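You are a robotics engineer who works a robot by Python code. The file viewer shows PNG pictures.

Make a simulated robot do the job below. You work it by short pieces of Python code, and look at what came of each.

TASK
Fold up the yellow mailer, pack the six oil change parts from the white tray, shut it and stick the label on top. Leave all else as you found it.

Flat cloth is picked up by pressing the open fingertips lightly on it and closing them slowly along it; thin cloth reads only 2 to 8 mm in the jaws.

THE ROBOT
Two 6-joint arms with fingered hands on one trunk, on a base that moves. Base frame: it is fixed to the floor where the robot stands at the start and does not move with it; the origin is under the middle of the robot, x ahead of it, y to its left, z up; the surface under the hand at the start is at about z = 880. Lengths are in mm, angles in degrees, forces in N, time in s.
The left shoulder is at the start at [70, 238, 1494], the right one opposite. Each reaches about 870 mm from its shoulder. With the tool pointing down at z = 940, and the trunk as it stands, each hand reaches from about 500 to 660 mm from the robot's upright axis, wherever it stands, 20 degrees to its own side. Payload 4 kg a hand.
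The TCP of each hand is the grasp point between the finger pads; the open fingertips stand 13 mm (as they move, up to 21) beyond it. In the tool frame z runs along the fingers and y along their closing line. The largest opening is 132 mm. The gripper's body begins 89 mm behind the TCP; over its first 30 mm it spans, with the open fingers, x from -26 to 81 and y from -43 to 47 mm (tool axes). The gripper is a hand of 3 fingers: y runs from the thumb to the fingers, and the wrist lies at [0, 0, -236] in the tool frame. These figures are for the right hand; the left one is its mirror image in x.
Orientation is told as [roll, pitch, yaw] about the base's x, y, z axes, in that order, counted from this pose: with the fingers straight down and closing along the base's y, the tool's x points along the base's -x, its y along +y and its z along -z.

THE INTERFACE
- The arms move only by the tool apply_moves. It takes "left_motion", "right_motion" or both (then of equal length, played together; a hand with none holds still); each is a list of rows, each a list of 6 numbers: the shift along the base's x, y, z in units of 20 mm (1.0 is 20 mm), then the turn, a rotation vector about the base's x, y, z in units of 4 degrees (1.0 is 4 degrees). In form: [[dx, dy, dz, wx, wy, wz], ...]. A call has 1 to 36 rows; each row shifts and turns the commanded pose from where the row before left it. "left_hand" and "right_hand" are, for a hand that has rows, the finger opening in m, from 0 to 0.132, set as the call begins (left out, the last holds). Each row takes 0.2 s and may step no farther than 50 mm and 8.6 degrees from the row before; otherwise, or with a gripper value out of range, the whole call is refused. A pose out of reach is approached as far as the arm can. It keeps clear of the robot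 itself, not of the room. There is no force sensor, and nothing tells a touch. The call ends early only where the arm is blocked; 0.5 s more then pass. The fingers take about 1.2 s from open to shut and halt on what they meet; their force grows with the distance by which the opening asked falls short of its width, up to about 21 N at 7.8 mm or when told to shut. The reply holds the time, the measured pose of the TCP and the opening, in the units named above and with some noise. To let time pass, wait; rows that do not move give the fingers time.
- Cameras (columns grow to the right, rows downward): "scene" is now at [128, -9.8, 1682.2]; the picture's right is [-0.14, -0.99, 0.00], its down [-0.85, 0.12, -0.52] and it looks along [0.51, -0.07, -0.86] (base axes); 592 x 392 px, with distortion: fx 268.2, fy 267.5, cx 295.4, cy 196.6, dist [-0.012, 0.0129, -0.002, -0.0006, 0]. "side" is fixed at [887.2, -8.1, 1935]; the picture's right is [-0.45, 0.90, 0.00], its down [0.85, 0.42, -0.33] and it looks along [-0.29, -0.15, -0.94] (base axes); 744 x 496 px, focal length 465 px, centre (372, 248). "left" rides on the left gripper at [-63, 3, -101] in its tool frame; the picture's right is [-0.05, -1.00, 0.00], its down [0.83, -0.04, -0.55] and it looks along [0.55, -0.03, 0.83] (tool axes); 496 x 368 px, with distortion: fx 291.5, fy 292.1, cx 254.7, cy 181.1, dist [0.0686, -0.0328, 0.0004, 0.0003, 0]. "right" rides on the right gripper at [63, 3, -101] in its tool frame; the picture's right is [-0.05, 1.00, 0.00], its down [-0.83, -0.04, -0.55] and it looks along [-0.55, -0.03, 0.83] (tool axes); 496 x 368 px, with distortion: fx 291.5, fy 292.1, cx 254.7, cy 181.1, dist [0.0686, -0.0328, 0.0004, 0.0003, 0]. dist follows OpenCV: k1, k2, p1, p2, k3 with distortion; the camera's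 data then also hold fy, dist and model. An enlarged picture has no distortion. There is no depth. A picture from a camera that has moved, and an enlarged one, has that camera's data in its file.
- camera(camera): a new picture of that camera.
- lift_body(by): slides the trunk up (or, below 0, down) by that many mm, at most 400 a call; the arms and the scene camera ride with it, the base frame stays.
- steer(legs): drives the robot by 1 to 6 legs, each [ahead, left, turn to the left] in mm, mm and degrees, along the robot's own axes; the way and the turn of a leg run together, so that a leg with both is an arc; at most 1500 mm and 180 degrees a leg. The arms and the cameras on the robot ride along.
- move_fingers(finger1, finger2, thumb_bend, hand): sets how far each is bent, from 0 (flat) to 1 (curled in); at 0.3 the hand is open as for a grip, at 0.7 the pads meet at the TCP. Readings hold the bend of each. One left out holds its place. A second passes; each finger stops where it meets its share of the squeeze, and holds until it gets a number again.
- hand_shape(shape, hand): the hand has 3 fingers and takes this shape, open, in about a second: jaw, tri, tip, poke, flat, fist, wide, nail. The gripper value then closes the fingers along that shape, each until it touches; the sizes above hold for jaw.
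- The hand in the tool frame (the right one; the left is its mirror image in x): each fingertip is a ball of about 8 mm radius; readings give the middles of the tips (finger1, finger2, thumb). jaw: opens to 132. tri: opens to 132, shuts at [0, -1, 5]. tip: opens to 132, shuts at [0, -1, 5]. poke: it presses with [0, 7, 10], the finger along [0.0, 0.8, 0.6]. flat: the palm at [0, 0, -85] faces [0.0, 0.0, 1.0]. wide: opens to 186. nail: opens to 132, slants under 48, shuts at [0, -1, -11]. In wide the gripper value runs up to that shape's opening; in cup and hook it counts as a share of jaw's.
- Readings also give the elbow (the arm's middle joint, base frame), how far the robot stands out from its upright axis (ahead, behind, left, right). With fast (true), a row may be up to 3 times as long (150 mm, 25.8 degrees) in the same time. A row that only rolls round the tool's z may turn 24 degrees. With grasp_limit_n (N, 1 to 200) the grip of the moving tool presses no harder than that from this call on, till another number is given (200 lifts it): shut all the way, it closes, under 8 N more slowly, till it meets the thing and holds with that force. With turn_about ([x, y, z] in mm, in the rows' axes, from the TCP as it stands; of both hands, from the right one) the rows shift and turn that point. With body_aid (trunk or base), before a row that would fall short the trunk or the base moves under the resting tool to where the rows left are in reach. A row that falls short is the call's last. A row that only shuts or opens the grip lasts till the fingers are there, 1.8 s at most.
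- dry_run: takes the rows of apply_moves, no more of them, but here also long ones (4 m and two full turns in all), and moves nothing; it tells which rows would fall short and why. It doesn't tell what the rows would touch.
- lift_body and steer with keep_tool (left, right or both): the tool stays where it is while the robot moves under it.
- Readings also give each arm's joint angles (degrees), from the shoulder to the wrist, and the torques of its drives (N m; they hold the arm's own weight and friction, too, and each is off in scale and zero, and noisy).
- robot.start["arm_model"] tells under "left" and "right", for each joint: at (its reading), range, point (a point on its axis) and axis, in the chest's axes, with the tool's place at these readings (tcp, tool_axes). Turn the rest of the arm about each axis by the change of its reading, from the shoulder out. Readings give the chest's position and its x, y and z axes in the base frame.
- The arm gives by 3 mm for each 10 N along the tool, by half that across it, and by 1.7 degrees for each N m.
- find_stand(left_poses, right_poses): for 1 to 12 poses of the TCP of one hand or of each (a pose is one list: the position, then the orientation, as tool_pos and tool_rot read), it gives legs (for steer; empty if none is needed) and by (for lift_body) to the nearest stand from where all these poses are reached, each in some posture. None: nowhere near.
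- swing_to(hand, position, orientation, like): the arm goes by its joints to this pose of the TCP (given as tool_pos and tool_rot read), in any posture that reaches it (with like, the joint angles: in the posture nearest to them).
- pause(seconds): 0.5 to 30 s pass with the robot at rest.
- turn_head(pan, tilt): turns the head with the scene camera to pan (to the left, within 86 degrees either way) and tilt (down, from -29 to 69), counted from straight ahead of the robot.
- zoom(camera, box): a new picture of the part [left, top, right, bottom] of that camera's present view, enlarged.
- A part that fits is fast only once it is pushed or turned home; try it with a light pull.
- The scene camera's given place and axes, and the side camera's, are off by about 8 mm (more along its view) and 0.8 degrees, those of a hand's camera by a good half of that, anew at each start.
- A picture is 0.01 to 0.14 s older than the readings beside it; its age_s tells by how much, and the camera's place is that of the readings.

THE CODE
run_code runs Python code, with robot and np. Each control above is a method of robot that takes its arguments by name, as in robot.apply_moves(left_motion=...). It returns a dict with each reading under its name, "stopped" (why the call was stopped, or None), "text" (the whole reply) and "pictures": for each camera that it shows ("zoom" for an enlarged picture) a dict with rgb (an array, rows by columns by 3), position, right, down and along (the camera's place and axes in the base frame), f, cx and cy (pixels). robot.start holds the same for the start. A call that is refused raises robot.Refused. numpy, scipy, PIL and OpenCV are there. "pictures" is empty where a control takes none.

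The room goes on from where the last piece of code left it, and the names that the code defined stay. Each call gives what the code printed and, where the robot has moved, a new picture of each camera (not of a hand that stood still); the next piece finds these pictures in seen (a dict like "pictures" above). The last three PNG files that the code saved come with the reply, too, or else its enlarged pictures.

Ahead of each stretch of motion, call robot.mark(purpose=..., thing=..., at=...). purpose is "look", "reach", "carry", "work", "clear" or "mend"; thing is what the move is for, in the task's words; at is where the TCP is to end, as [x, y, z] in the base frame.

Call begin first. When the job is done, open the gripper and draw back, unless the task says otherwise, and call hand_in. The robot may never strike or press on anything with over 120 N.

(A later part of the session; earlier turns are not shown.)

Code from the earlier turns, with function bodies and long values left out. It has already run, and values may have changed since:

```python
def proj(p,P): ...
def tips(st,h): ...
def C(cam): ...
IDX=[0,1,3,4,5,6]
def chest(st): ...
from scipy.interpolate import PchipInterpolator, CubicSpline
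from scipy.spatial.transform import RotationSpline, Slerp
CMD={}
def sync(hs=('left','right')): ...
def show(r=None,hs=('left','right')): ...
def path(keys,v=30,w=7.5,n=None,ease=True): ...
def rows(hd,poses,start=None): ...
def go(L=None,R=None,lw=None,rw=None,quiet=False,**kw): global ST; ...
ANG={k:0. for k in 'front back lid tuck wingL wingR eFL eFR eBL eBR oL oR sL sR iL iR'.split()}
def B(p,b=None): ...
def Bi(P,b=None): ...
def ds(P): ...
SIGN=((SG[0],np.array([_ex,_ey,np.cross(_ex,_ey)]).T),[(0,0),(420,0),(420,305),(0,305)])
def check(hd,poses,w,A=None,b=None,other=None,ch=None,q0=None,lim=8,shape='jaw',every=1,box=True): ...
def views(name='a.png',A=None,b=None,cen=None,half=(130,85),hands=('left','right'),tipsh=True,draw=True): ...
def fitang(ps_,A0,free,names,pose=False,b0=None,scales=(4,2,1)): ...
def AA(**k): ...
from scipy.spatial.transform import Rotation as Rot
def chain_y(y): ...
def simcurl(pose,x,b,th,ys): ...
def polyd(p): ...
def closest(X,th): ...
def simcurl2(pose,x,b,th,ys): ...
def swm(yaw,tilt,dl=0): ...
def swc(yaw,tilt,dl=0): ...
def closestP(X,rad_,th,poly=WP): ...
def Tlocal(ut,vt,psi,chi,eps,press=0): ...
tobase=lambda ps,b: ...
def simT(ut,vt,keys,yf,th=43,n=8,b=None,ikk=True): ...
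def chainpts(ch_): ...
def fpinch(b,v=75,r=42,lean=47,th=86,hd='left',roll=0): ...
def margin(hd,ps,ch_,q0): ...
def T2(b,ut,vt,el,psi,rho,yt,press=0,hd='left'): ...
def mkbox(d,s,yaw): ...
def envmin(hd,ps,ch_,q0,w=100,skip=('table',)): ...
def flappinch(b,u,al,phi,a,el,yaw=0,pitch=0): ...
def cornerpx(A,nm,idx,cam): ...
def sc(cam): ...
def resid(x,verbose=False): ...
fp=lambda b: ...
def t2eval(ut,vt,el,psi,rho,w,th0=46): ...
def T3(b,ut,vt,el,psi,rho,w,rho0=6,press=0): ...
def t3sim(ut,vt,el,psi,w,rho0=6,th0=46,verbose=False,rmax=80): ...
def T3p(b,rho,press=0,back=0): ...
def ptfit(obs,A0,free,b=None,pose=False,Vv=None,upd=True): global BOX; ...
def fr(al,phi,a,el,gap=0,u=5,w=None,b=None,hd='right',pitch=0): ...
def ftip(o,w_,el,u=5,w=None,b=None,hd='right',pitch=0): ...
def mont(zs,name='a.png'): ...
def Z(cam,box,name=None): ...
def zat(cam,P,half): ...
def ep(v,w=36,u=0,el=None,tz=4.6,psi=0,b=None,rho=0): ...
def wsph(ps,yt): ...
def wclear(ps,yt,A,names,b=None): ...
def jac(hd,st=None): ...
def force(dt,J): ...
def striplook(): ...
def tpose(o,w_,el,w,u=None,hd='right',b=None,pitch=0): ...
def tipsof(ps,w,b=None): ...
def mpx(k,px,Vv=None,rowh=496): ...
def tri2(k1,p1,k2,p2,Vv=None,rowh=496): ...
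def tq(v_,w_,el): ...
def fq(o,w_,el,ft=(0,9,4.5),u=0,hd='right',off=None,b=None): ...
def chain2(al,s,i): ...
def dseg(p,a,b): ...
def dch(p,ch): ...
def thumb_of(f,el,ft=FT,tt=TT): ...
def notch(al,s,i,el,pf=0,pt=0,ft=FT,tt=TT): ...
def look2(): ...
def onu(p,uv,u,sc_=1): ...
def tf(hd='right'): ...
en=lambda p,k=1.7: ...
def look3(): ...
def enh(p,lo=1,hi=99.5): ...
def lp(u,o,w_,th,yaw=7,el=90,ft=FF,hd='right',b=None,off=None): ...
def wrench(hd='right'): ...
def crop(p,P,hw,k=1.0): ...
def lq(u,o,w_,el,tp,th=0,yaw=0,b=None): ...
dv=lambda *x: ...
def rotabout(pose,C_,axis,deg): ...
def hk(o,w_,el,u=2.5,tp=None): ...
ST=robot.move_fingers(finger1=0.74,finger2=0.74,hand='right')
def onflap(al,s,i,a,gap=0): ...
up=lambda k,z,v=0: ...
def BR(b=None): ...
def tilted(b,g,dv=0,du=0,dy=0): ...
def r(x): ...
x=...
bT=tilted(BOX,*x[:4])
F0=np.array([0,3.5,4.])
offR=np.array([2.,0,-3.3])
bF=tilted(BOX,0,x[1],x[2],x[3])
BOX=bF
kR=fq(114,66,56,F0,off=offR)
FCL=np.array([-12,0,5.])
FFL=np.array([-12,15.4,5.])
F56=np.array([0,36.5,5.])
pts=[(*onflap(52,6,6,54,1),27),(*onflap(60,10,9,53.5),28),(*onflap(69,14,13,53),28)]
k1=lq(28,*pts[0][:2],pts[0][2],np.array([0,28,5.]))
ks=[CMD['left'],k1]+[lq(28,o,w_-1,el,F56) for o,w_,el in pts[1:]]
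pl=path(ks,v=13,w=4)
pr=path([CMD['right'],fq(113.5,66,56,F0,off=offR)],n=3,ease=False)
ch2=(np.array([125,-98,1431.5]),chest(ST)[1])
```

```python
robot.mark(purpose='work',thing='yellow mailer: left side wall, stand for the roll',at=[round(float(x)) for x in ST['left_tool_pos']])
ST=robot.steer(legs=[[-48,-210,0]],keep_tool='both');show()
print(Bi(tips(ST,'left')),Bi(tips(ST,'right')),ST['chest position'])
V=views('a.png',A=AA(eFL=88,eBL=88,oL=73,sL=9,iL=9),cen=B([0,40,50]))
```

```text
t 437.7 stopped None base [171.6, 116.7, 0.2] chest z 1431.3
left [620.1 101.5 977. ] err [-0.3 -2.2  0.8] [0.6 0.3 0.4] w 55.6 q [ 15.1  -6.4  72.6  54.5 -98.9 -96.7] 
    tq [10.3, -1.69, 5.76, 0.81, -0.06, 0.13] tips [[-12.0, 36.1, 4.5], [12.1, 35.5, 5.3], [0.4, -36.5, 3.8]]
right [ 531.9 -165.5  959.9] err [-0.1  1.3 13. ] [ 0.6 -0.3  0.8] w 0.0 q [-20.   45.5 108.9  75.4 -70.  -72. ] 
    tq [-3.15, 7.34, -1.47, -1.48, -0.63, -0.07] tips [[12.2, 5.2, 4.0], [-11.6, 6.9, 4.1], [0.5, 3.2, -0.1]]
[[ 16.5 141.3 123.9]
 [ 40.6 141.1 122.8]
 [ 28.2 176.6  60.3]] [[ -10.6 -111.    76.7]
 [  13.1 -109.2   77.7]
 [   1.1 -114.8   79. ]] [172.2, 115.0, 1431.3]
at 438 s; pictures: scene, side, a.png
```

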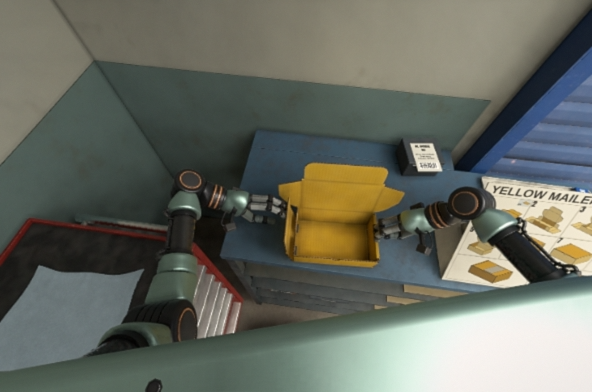

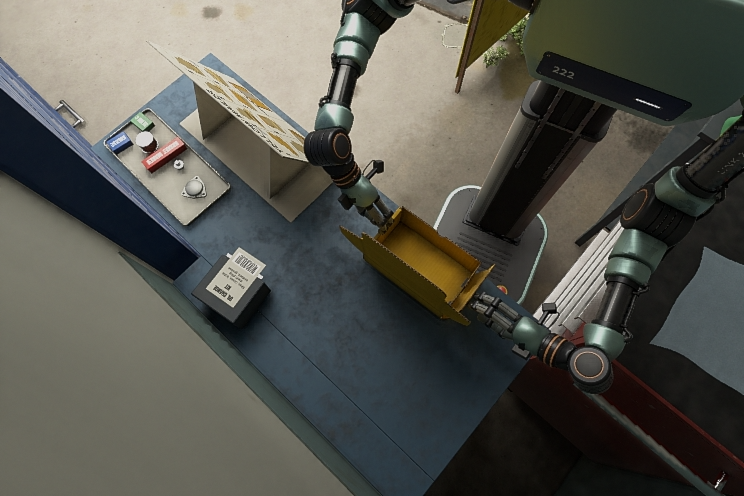

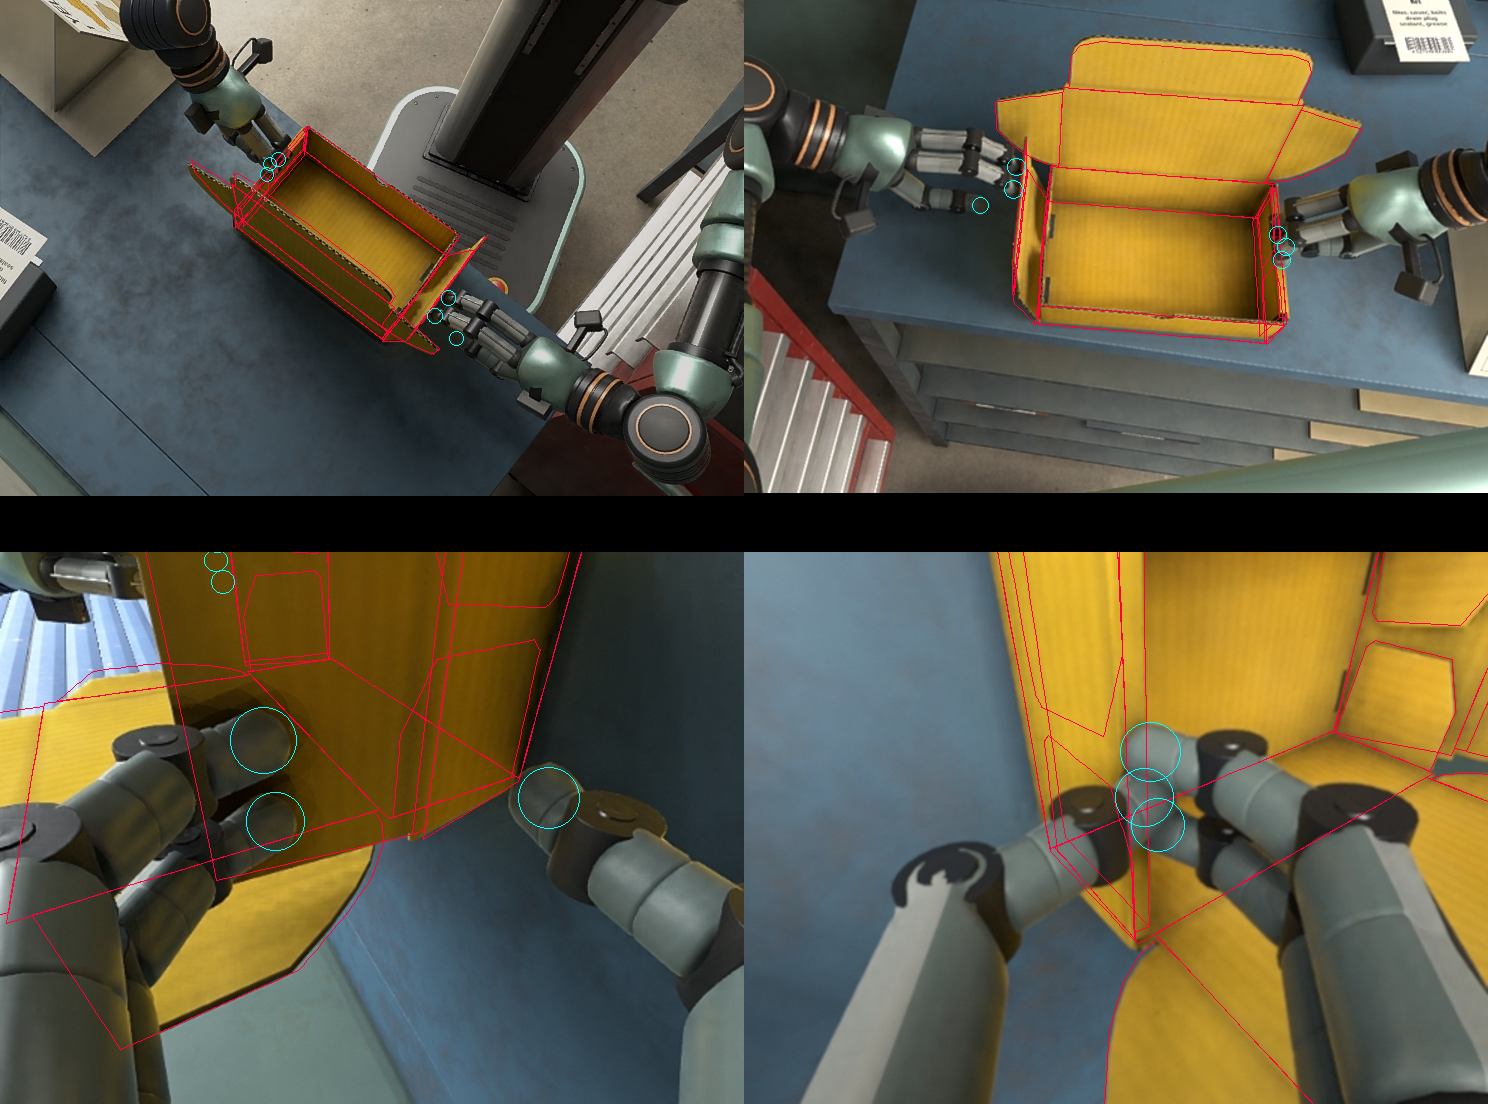

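```python
print(ST['text'])
```

```text
time_s: 437.7
left_tool_pos: [620.1, 101.5, 977.0]
left_tool_rot: [61.5, -0.4, 167.5]
left_width: 55.6
left_shape: wide
left_bend: [0.53, 0.53, 0.53]
left_fingertips: [[-12.0, 36.1, 4.5], [12.1, 35.5, 5.3], [0.4, -36.5, 3.8]]
left_joint angles: [15.1, -6.4, 0.0, 72.6, 54.5, -98.9, -96.7]
left_joint torques: [10.3, -1.69, -0.01, 5.76, 0.81, -0.06, 0.13]
left_elbow: [352.4, 316.5, 1134.0]
right_tool_pos: [531.9, -165.5, 959.9]
right_tool_rot: [34.7, -0.2, -12.1]
right_width: 0.0
right_shape: wide
right_bend: [0.71, 0.71, 0.71]
right_fingertips: [[12.2, 5.2, 4.0], [-11.6, 6.9, 4.1], [0.5, 3.2, -0.1]]
right_joint angles: [-20.0, 45.5, 0.0, 108.9, 75.4, -70.0, -72.0]
right_joint torques: [-3.15, 7.34, 0.38, -1.47, -1.48, -0.63, -0.07]
right_elbow: [197.6, -350.8, 1210.1]
trunk travel left (down, up): [-877.0, 63.0]
robot x, y, heading: [171.6, 116.7, 0.2]
stands out: [540.0, 259.0, 298.0, 541.0]
chest position: [172.2, 115.0, 1431.3]
chest axes: [[1.0, 0.0049, 0.0001], [-0.0049, 1.0, -0.0001], [-0.0001, 0.0001, 1.0]]
head pan, tilt: [-7.8, 58.6]
cut short: leg 1
at 438 s; pictures: none, as the robot has not moved
```

```python
go(R=[fq(112.8,70.5,56,F0,off=offR),fq(112.3,74.5,56,F0,off=offR)])
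ST=robot.steer(legs=[[-48,-210,0]],keep_tool='both');show();print(ST['text'][-60:])
print(Bi(tips(ST,'left')),Bi(tips(ST,'right')),ST['chest position'])
```

```text
t 438.7 stopped None base [171.6, 116.7, 0.2] chest z 1431.0
right [ 533.  -164.5  967. ] err [ 0.8  1.2 11.6] [ 0.8 -0.6  0.8] w 0.0 q [-20.6  47.2 110.7  76.3 -69.4 -70.4] 
    tq [5.22, 8.45, 4.86, 0.37, 0.07, -0.05] tips [[12.3, 3.6, 5.0], [-11.7, 5.6, 3.8], [0.2, -1.3, 2.4]]
t 443.9 stopped None base [128.7, -96.0, 0.5] chest z 1430.8
left [623.6 102.1 975.1] err [ 3.2 -1.6 -1.1] [0.6 0.4 0.4] w 56.0 q [  29.3   17.    48.5   71.1 -105.6 -111.3] 
    tq [12.14, 4.15, 5.83, 0.72, -0.2, 0.07] tips [[-12.0, 36.1, 4.5], [11.5, 36.6, 4.1], [0.4, -36.5, 3.8]]
right [ 535.1 -164.4  966.4] err [ 2.9  1.3 11. ] [ 0.6 -0.4  0.8] w 0.0 q [ -6.6  -8.9 111.2  25.4 -96.3 -74.7] 
    tq [7.31, -3.21, 6.74, 0.47, 0.18, -0.02] tips [[11.0, 1.8, 4.3], [-12.0, 3.2, 4.3], [-0.5, 1.2, 0.5]]
 -0.001], [0.0023, 0.001, 1.0]]
head pan, tilt: [-7.8, 58.6]
[[ 19.8 142.7 122. ]
 [ 43.3 142.9 122.4]
 [ 31.5 178.   58.4]] [[  -6.5 -111.8   81. ]
 [  16.5 -110.3   81.9]
 [   5.  -114.3   83.9]] [130.3, -95.8, 1430.8]
at 444 s; pictures: scene, right, side
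```

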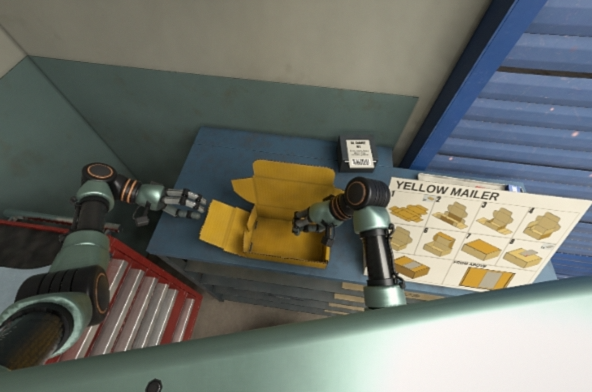

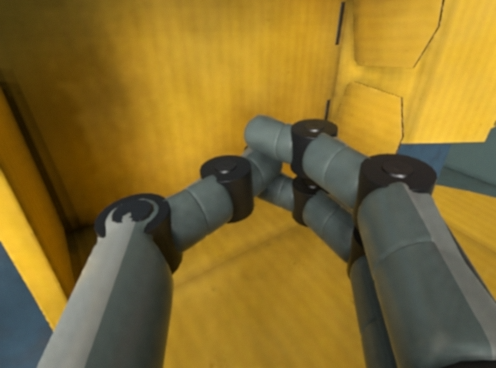

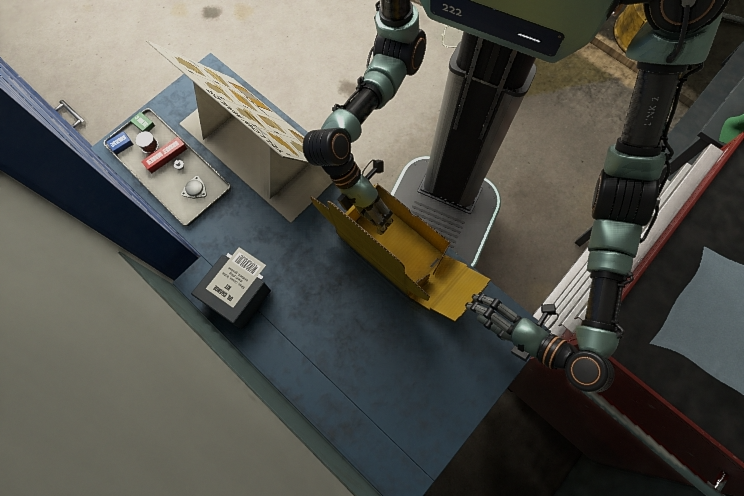

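```python
sync();CMD['right']=(CMD['right'][0]+[1,0,-3],CMD['right'][1]);CMD['left']=(CMD['left'][0]+[0,0,-1],CMD['left'][1])
V=views('a.png',cen=B([0,-30,50]),draw=False)
g=dict(c=B([0,-90,0]),yaw=BOX['yaw']-1)
A_,b_=fitang([V['side'],V['scene']],AA(oL=38,sL=0,iL=0),['back','oL','sL'],['lid','tuck','wingR','wingL','iL','oL','front'],pose=True,b0=g,scales=(8,5,3,2,1))
print(Bi(b_['c']),b_['yaw'],ds(b_['c']))
A_.update(eFL=80,eBL=80)
V=views('a.png',A=A_,b=b_,cen=B([0,30,50],b_))
```

```text
{'back': 83.9, 'oL': 36.8, 'sL': -1.0} [ 535.5 -133.5  -16.8] inliers 0.46
[ -2.  -85.4   0. ] -16.776580500486073 [ 84.6 405.9 882.8]
at 449 s; pictures: a.png
```

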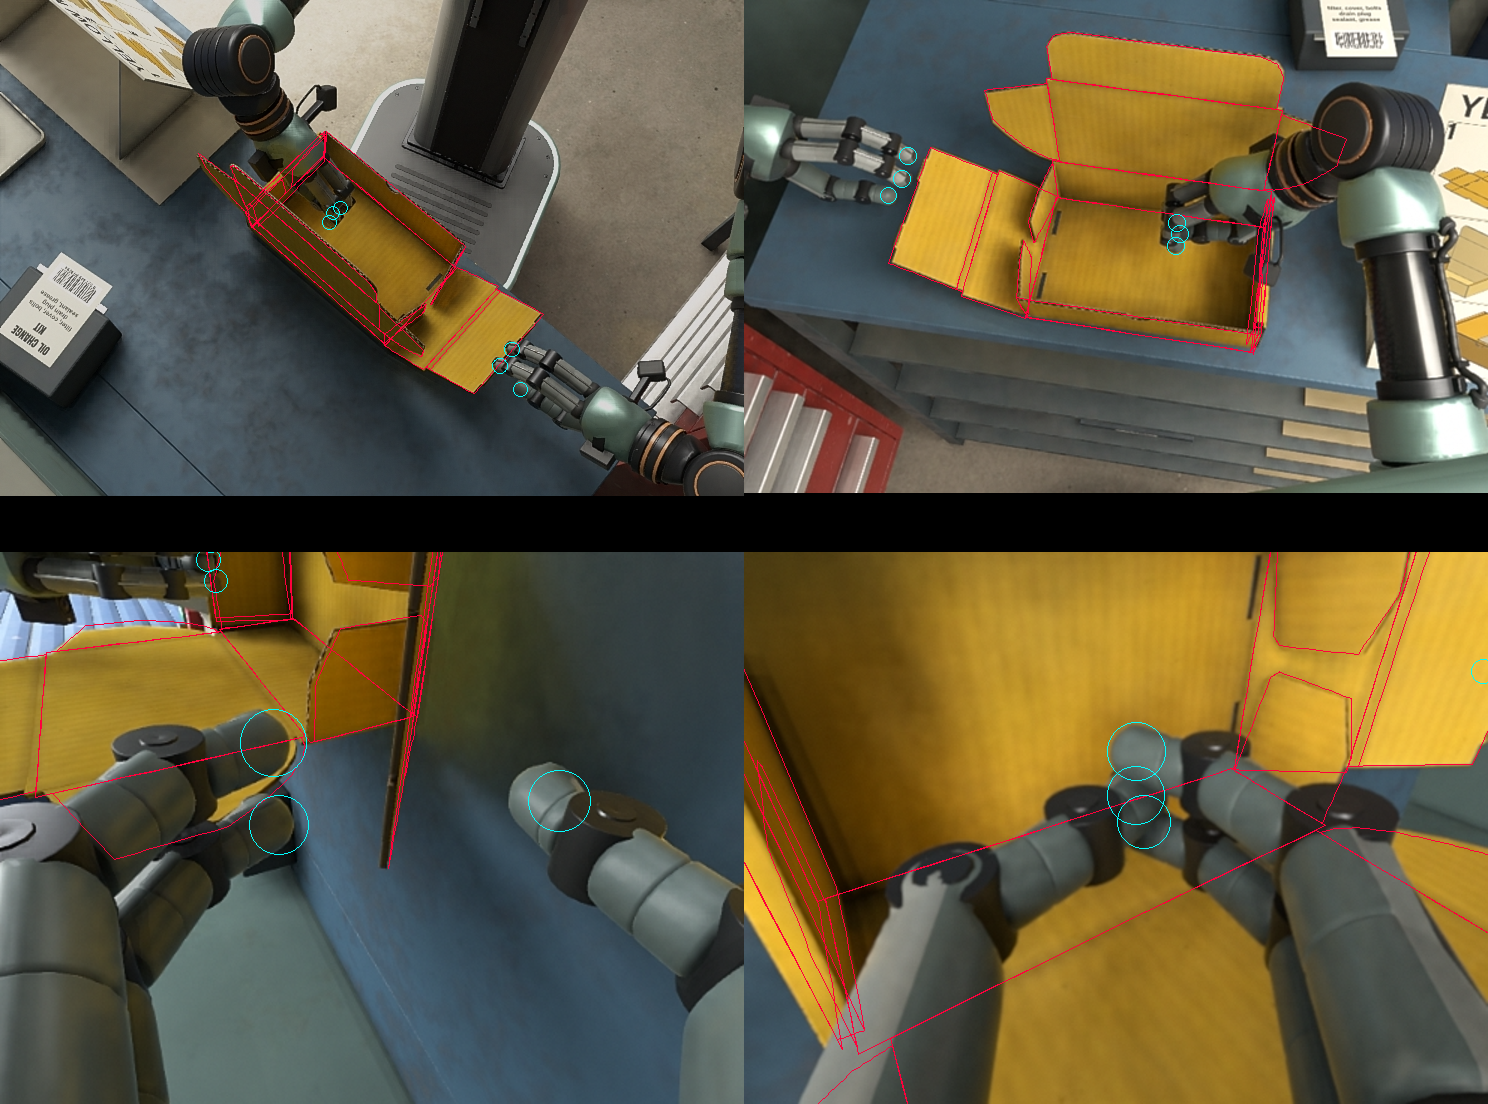

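```python
BOX=b_;ANG.update(A_)
print(Bi(tips(ST,'left')),Bi(tips(ST,'right')))
offR=np.array([0.,0,-3.3])
ksR=[CMD['right'],fq(65,97,66,F0,off=offR),fq(103,93,76,F0,off=offR),fq(107.5,84,77,F0,off=offR)]
ksL=[CMD['left'],lq(29,247,102,34,F56),lq(28,250,78,38,F56),lq(28,240,70,38,F56)]
pr=path(ksR,n=7);pl=path(ksL,n=7)
check('right',pr,0,lim=6);check('left',pl,56,lim=6)
print(robot.dry_run(left_motion=rows('left',pl),right_motion=rows('right',pr))['text'])
```

```text
[[  6.2 229.  122. ]
 [ 29.6 230.9 122.4]
 [ 15.4 265.1  58.4]] [[ -2.7 -26.6  81. ]
 [ 20.1 -23.6  81.9]
 [  8.9 -28.4  83.9]]
0 [ 532 -170  968] [ -7  -9 112  23 -97 -74]  
1 [ 524 -182  975] [  -8  -10  115   19 -100  -73] IK!2 
2 [ 518 -195  978] [  -8  -10  118   14 -103  -72] IK!9 
3 [ 512 -209  979] [  -8  -10  119   10 -105  -72] IK!13 
4 [ 508 -225  977] [  -8  -10  120    6 -107  -73] IK!12 
5 [ 504 -237  975] [  -8  -10  120    1 -108  -74] IK!18 
6 [ 503 -241  967] [  -8  -10  119    1 -107  -75] IK!15 oR:thtip:1 sR:thtip:1 iR:f2tip:3
0 [629 106 972] [  33   16   43   68 -105 -115]  
1 [637 113 966] [  37   16   36   64 -105 -119]  
2 [641 117 959] [  40   15   30   60 -104 -123]  
3 [642 121 949] [  41   15   28   57 -102 -124]  
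4 [642 123 938] [  41   15   27   55 -100 -125]  
5 [641 119 930] [  41   14   26   55  -99 -126]  
6 [639 113 927] [  40   14   27   55  -99 -125]  
right hand would fall short: row 2, 3 (row 2: the arm would meet the robot's body; short by 8.0 mm and 2.0 degrees; no clear posture reaches the last pose from here; it does with the base 71.0 mm ahead and 71.0 to the left; it does with the tool turned by [13.0, 7.0, 2.0] degrees about the base axes; with body_aid the robot looks for a place from which the rows are in reach)
left fingertips at the last pose, as now bent (base frame): [[619.0, 92.0, 956.0], [642.0, 85.0, 956.0], [644.0, 132.0, 899.0]]
right fingertips at the last pose, as now bent (base frame): [[492.0, -236.0, 967.0], [515.0, -242.0, 967.0], [503.0, -241.0, 970.0]]
at 451 s; pictures: scene, side
```

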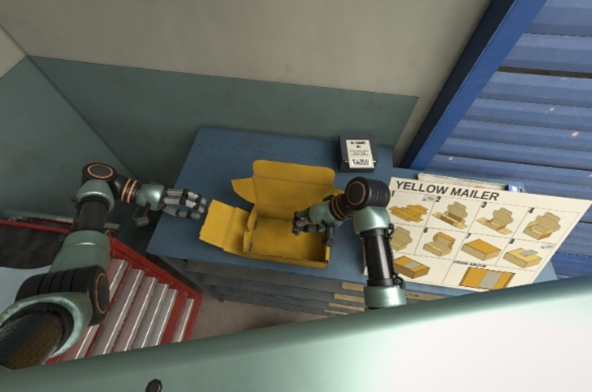

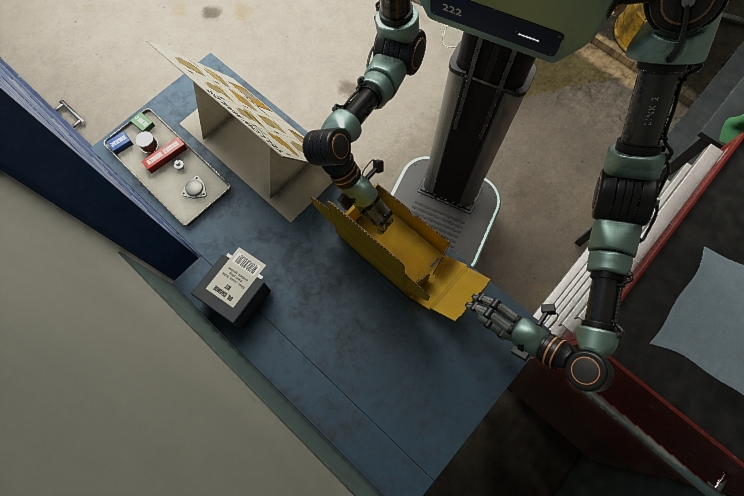

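```python
q=np.array(ST['right_joint angles'])
for el in(74,72,70,68):
    print(el,[envmin('right',fq(107.5,w_,el,F0,off=offR),chest(ST),q)[:4] for w_ in(90,70)])
for dvv in(30,60,85):
  b2=dict(c=B([0,dvv,0]),yaw=BOX['yaw'])
  print(dvv,[(el,envmin('right',fq(109,70,el,F0,off=offR,b=b2),chest(ST),q)[:2]) for el in(66,62,58,54,50)])
  print('   L',[(yw,envmin('left',lq(17.5,110,8,90,FCL,th=50,yaw=yw,b=b2),chest(ST),np.array([-17,0,0,100,15,-38,-120.]))[0]) for yw in(-2,-5,-8)])
```

```text
74 [(1, 30, 'sign', 'th'), (2, 31, 'sign', 'th')]
72 [(4, 29, 'sign', 'th'), (4, 30, 'sign', 'th')]
70 [(6, 28, 'sign', 'th'), (6, 27, 'sign', 'palm')]
68 [(8, 27, 'sign', 'th'), (8, 23, 'sign', 'palm')]
30 [(66, (3, 39)), (62, (7, 30)), (58, (11, 22)), (54, (14, 17)), (50, (17, 9))]
   L [(-2, -63), (-5, -50), (-8, -37)]
60 [(66, (-35, 56)), (62, (-3, 44)), (58, (3, 32)), (54, (7, 22)), (50, (10, 13))]
   L [(-2, -19), (-5, -5), (-8, 1)]
85 [(66, (-83, 67)), (62, (-51, 60)), (58, (-20, 47)), (54, (1, 35)), (50, (4, 23))]
   L [(-2, 2), (-5, 4), (-8, 6)]
at 451 s; pictures: none, as the robot has not moved
```

```python
ksR=[CMD['right'],fq(68,96,62,F0,off=offR),fq(103,92,70,F0,off=offR),fq(107.5,83,72,F0,off=offR)]
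pr=path(ksR,n=7)
check('right',pr,0,lim=6)
r_=robot.dry_run(left_motion=rows('left',pl),right_motion=rows('right',pr));print(r_['text'][:80])
if 'every row' in r_['text']:
    robot.mark(purpose='mend',thing='yellow mailer: regain the right wall and the left flap',at=[round(float(x)) for x in pr[-1][0]])
    go(L=pl,R=pr)
    print(Bi(tips(ST,'left')),Bi(tips(ST,'right')))
    V=views('a.png',cen=B([0,30,50]))
```

```text
0 [ 532 -170  967] [ -7  -8 112  25 -97 -74]  
1 [ 524 -183  973] [ -8  -8 115  23 -98 -72]  
2 [ 518 -196  977] [  -9   -7  117   22 -100  -70]  
3 [ 512 -210  977] [  -9   -6  119   20 -101  -69]  
4 [ 507 -226  976] [  -9   -5  120   17 -103  -69]  
5 [ 504 -238  973] [  -9   -5  120   14 -105  -70]  oR:thtip:6 sR:thtip:6
6 [ 503 -241  965] [  -9   -6  119   12 -104  -71]  oR:thtip:-0 sR:thtip:-0 iR:f2tip:3
every row is in reach
left fingertips at the last pose, as now bent (base frame)
t 455.6 stopped None base [128.8, -96.0, 0.5] chest z 1432.0
left [640.1 113.9 930.4] err [0.9 0.4 3.3] [0.1 0.2 0.2] w 56.0 q [  38.2   14.2   32.    55.7 -100.1 -123.2] 
    tq [13.7, 3.46, 4.59, 0.54, -0.33, 0.02] tips [[-12.0, 36.1, 4.5], [11.5, 36.6, 4.1], [0.4, -36.5, 3.8]]
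right [ 501.7 -241.4  968.9] err [-1.4 -0.6  3.7] [-0.   0.3  0.1] w 0.0 q [  -9.7   -6.8  120.4   11.1 -105.5  -70.9] 
    tq [5.44, -1.06, 6.11, 0.38, 0.19, 0.06] tips [[11.0, 1.8, 4.3], [-12.0, 3.2, 4.3], [-0.5, 1.2, 0.5]]
[[ 16.9 241.3  73.3]
 [ 40.4 241.4  73.9]
 [ 29.  286.6  16.5]] [[ -12.2 -110.    82.6]
 [  10.8 -108.6   82.9]
 [  -0.7 -111.7   86. ]]
at 457 s; pictures: scene, right, left, side, a.png
```

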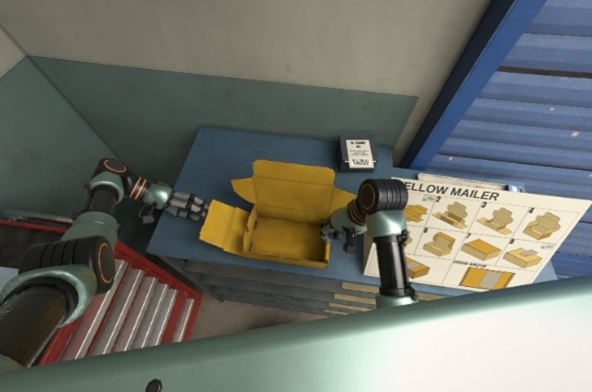

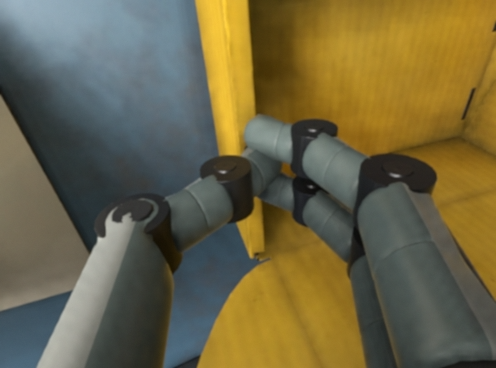

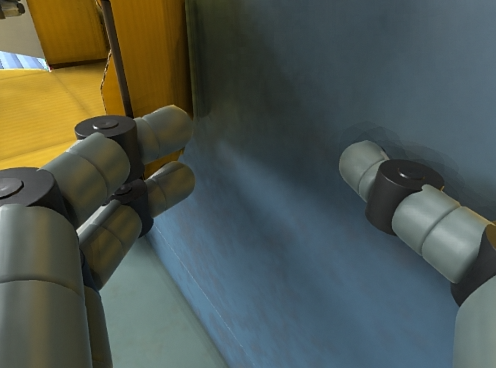

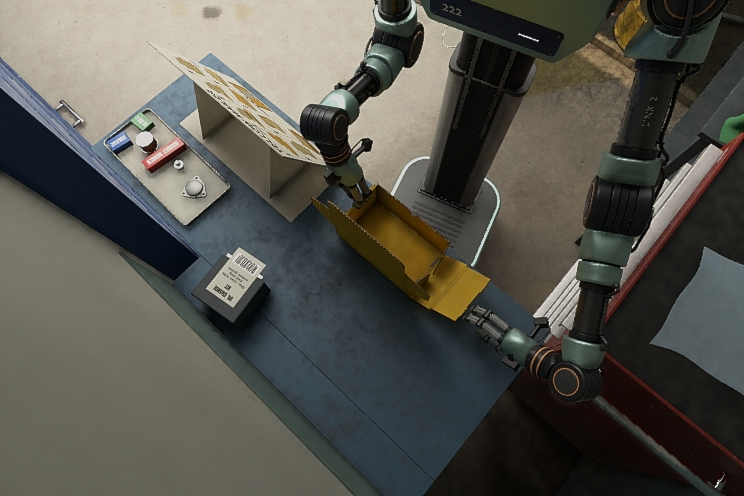

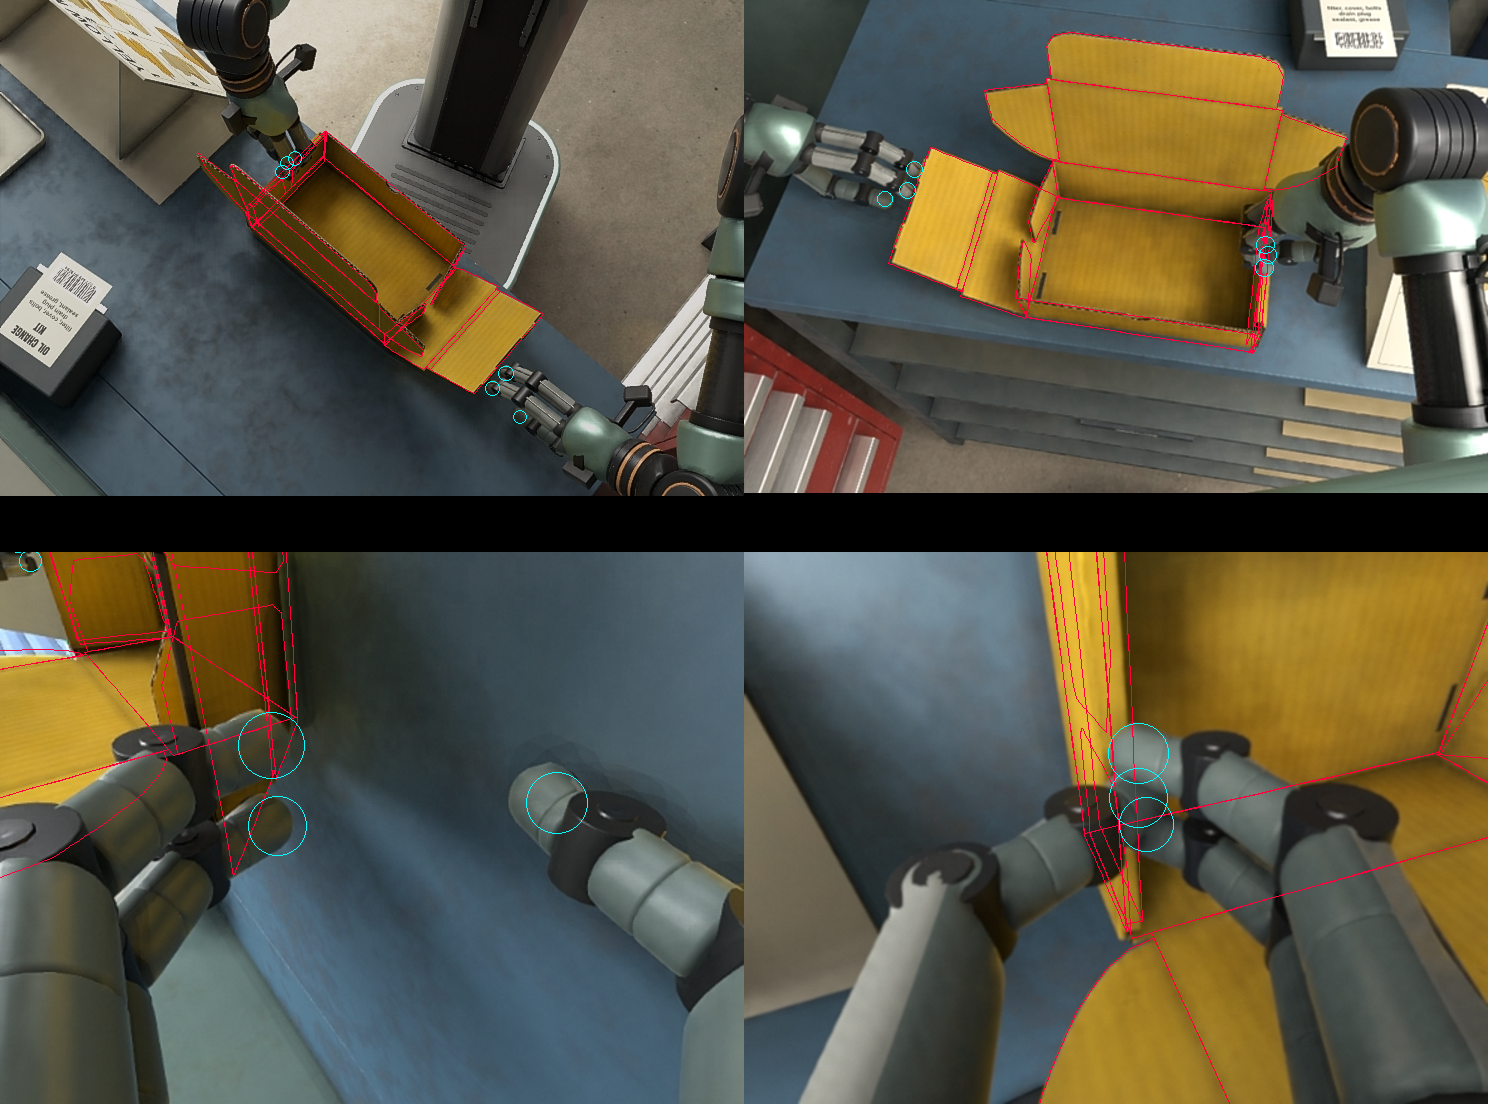

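```python
B0=BOX
def bx(dv): return dict(c=B([0,dv,0],B0),yaw=B0['yaw'])
F56f=np.array([-12,36.5,4.6]);offL=np.array([0.,0,-1.5])
def lf(al,s,i,a,el,th,dv,gap=0,tp=None,u=16.5,yaw=0):
    t=onflap(al,s,i,a,gap);return lq(u,t[0],t[1]+offL[2],el,F56f if tp is None else tp,th=th,b=bx(dv),yaw=yaw)
seq=[(38,0,0,58,38,0,0,3),(50,4,4,56,37,0,4,1.5),(62,8,8,54,37,0,14,0.5),(76,13,13,52,41,0,28,0),(87,22,22,50,48,3,44,0),(90,35,34,48,56,11,60,0),(90,45,43,46,63,19,72,0),(90,51,49,44,68,25,78,0)]
kl=[CMD['left']]+[lf(*s_) for s_ in seq]
elR=lambda dv:72-18*dv/78
kr=[CMD['right']]+[fq(110.3+2.5*s_[6]/78,w_,elR(s_[6]),F0,off=offR,b=bx(s_[6])) for s_,w_ in zip(seq,(69,68,68,68,68,68,68,68))]
def sub(keys,m):
    P=np.array([k[0] for k in keys]);t=np.arange(len(keys));fp=PchipInterpolator(t,P);sl=Slerp(t,Rot.from_matrix([k[1] for k in keys]))
    tt=np.concatenate([np.linspace(i,i+1,mi+1)[1:] for i,mi in enumerate(m)]);return [(fp(x),sl(x).as_matrix()) for x in tt]
m=[3,2,2,2,2,2,2,2]
pl=sub(kl,m);pr=sub(kr,m)
As=[AA(oL=s_[0],sL=s_[1],iL=s_[2],eFL=89,eBL=89) for s_ in seq];bs=[bx(s_[6]) for s_ in seq]
check('left',kl[1:],56,A=As,b=bs,lim=8);check('right',kr[1:],0,box=False)
print(robot.dry_run(left_motion=rows('left',pl),right_motion=rows('right',pr))['text'][:300])
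```

```text
0 [636 101 927] [  38   13   32   55  -99 -123]  table:thtip:8 iL:f2:-1
1 [629  79 954] [  31   12   48   58 -103 -114]  iL:f2:1
2 [623  59 972] [  28   11   57   59 -105 -108]  iL:f1tip:1
3 [616  35 983] [  24    7   68   55 -106 -102]  iL:f1tip:-0
4 [611  15 980] [  20    3   78   45 -106 -100]  iL:f1tip:-1
5 [612  12 968] [  14    1   87   37 -100 -104]  eBL:thtip:8 oL:thtip:6 sL:thtip:8 iL:f1tip:-1
6 [615  20 958] [   8    0   95   31  -92 -108]  eBL:thtip:7 oL:thtip:5 iL:f1tip:-1
7 [617  27 953] [   3   -1  100   27  -85 -110]  iL:f1tip:-1
0 [ 502 -244  951] [ -10   -5  117   12 -102  -71]  
1 [ 503 -240  950] [ -10   -5  117   13 -101  -71]  
2 [ 506 -231  950] [-10  -5 116  15 -99 -71]  
3 [ 510 -218  950] [-10  -5 115  18 -97 -71]  
4 [ 515 -203  949] [-10  -6 114  21 -95 -71]  
5 [ 519 -188  949] [-11  -6 113  25 -93 -71]  
6 [ 522 -177  949] [-11  -6 111  27 -91 -72]  
7 [ 524 -172  949] [-11  -7 111  28 -90 -72]  
every row is in reach
left fingertips at the last pose, as now bent (base frame): [[591.0, -3.0, 959.0], [612.0, -9.0, 969.0], [632.0, 56.0, 940.0]]
right fingertips at the last pose, as now bent (base frame): [[513.0, -166.0, 951.0], [536.0, -172.0, 951.0], [524.0, -172.0, 953.0]]
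at 459 s; pictures: scene, side
```

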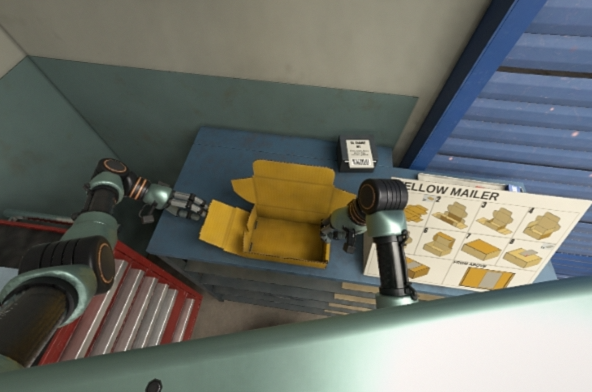

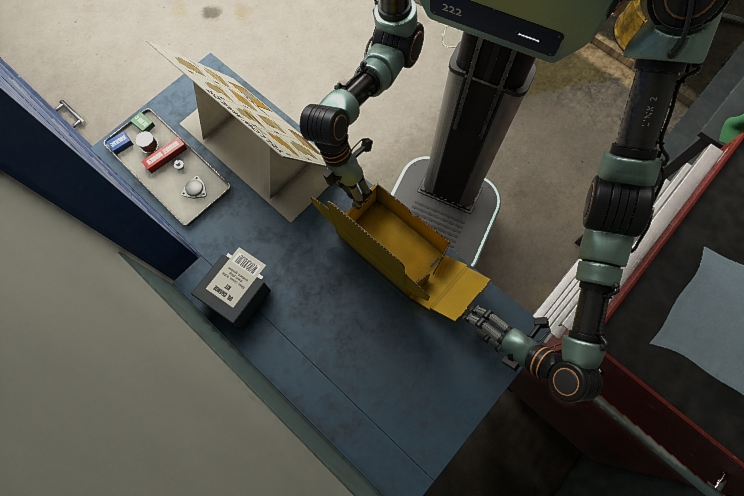

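```python
robot.mark(purpose='work',thing='yellow mailer: left side wall, fold up and over',at=[round(float(x)) for x in pl[-1][0]])
free=np.array([ST['right_joint torques'][i] for i in IDX])
go(L=pl[:11],R=pr[:11])
print(Bi(tips(ST,'left'),bs[4]),Bi(tips(ST,'right'),bs[4]),tf())
V=views('a.png',A=As[4],b=bs[4],cen=B([0,30,50],bs[4]))
```

```text
t 461.5 stopped None base [128.7, -95.9, 0.5] chest z 1431.9
left [610.9  13.4 983.1] err [-0.2 -1.2  3.3] [-0.1  0.1  0.1] w 56.0 q [  19.2    3.4   79.8   45.9 -106.4  -99. ] 
    tq [11.93, 1.21, 5.54, 0.58, 0.02, 0.03] tips [[-12.0, 36.1, 4.5], [11.5, 36.6, 4.1], [0.4, -36.5, 3.8]]
right [ 515.4 -205.1  954.5] err [ 0.9 -2.   5.1] [ 0.  -0.1  0.3] w 0.0 q [-10.9  -5.4 115.6  22.  -96.  -70.6] 
    tq [5.94, -1.29, 6.96, 0.42, 0.2, 0.02] tips [[12.3, -5.5, 0.4], [-12.1, 4.1, 4.9], [-0.3, 1.7, 1.2]]
[[ 16.8  88.6 120.5]
 [ 40.2  88.6 122.3]
 [ 31.5 143.   73.1]] [[ -10.9 -123.    68.7]
 [  13.5 -112.3   69.3]
 [   1.7 -116.3   71.4]] [ 0.4  0.5 -2.5]
at 462 s; pictures: scene, right, left, side, a.png
```

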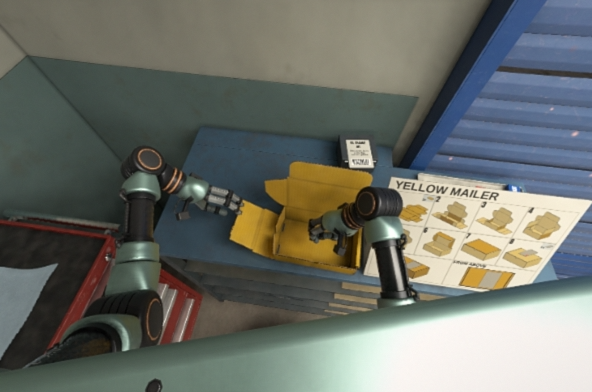

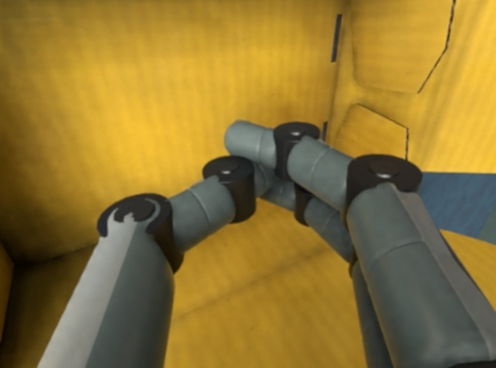

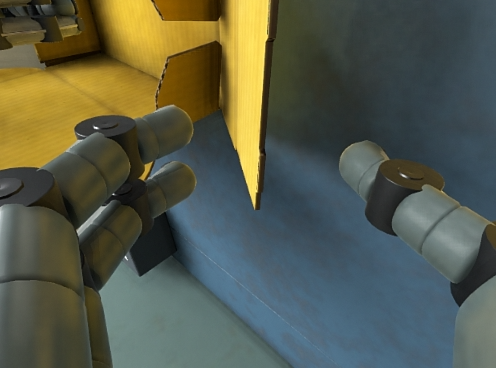

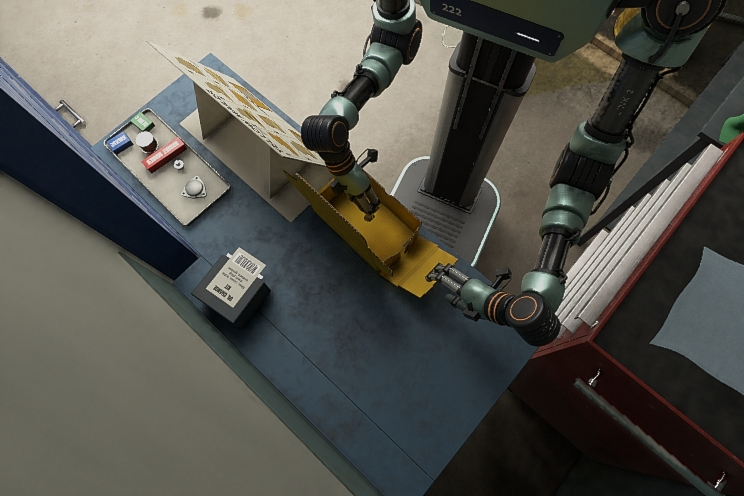

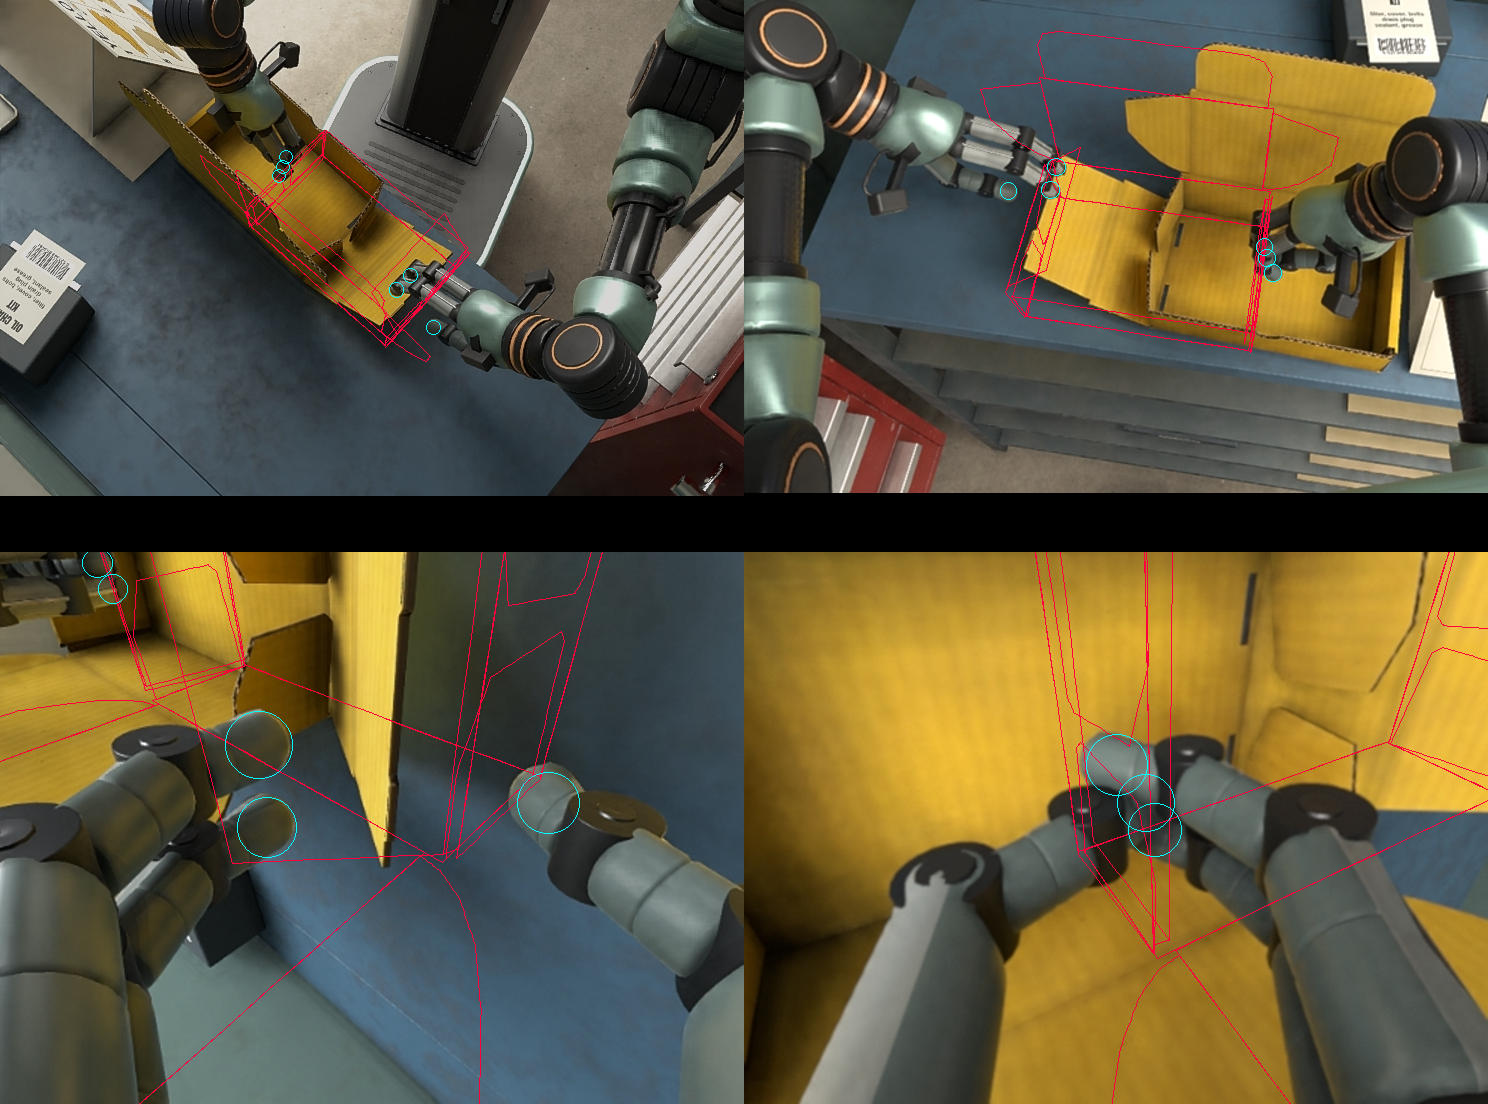

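```python
g=dict(c=B([0,-92,0],B0),yaw=B0['yaw']-1)
V=views('a.png',cen=B([0,30,50],g),draw=False)
A_,b_=fitang([V['side'],V['scene']],AA(oL=40,sL=0,iL=0),['back','oL','sL'],['lid','tuck','wingR','wingL','iL','oL','front'],pose=True,b0=g,scales=(8,5,3,2,1))
print(Bi(b_['c'],B0),b_['yaw'],ds(b_['c']))
A_.update(eFL=81,eBL=81)
V=views('a.png',A=A_,b=b_,cen=B([0,0,50],b_))
print(Bi(tips(ST,'left'),b_),Bi(tips(ST,'right'),b_))
p=C('side');print([np.round(proj(p,np.array(P,float)),1) for P in [(553,-370,1146),(437,-772,1147),(290,-738,885),(405,-338,885)]]);print(SIGN)
```

```text
{'back': 77.3, 'oL': 33.5, 'sL': 10.2} [ 511.7 -207.7  -20.7] inliers 0.35
[ -1.4 -77.8   0. ] -20.698259271909208 [ 82.1 483.7 882.8]
[[  3.7 211.2 120.5]
 [ 27.1 212.7 122.3]
 [ 14.7 266.5  73.1]] [[-9.4 -1.8 68.7]
 [14.2 10.5 69.3]
 [ 2.7  5.8 71.4]]
[array([282.7, 156. ]), array([145.6,  40.1]), array([231. ,  77.4]), array([341.2, 167.5])]
((array([ 553.4, -370.5, 1146. ]), array([[-0.3, -0.5,  0.8],
       [-1. ,  0.1, -0.2],
       [ 0. , -0.9, -0.5]])), [(0, 0), (420, 0), (420, 305), (0, 305)])
at 469 s; pictures: a.png
```

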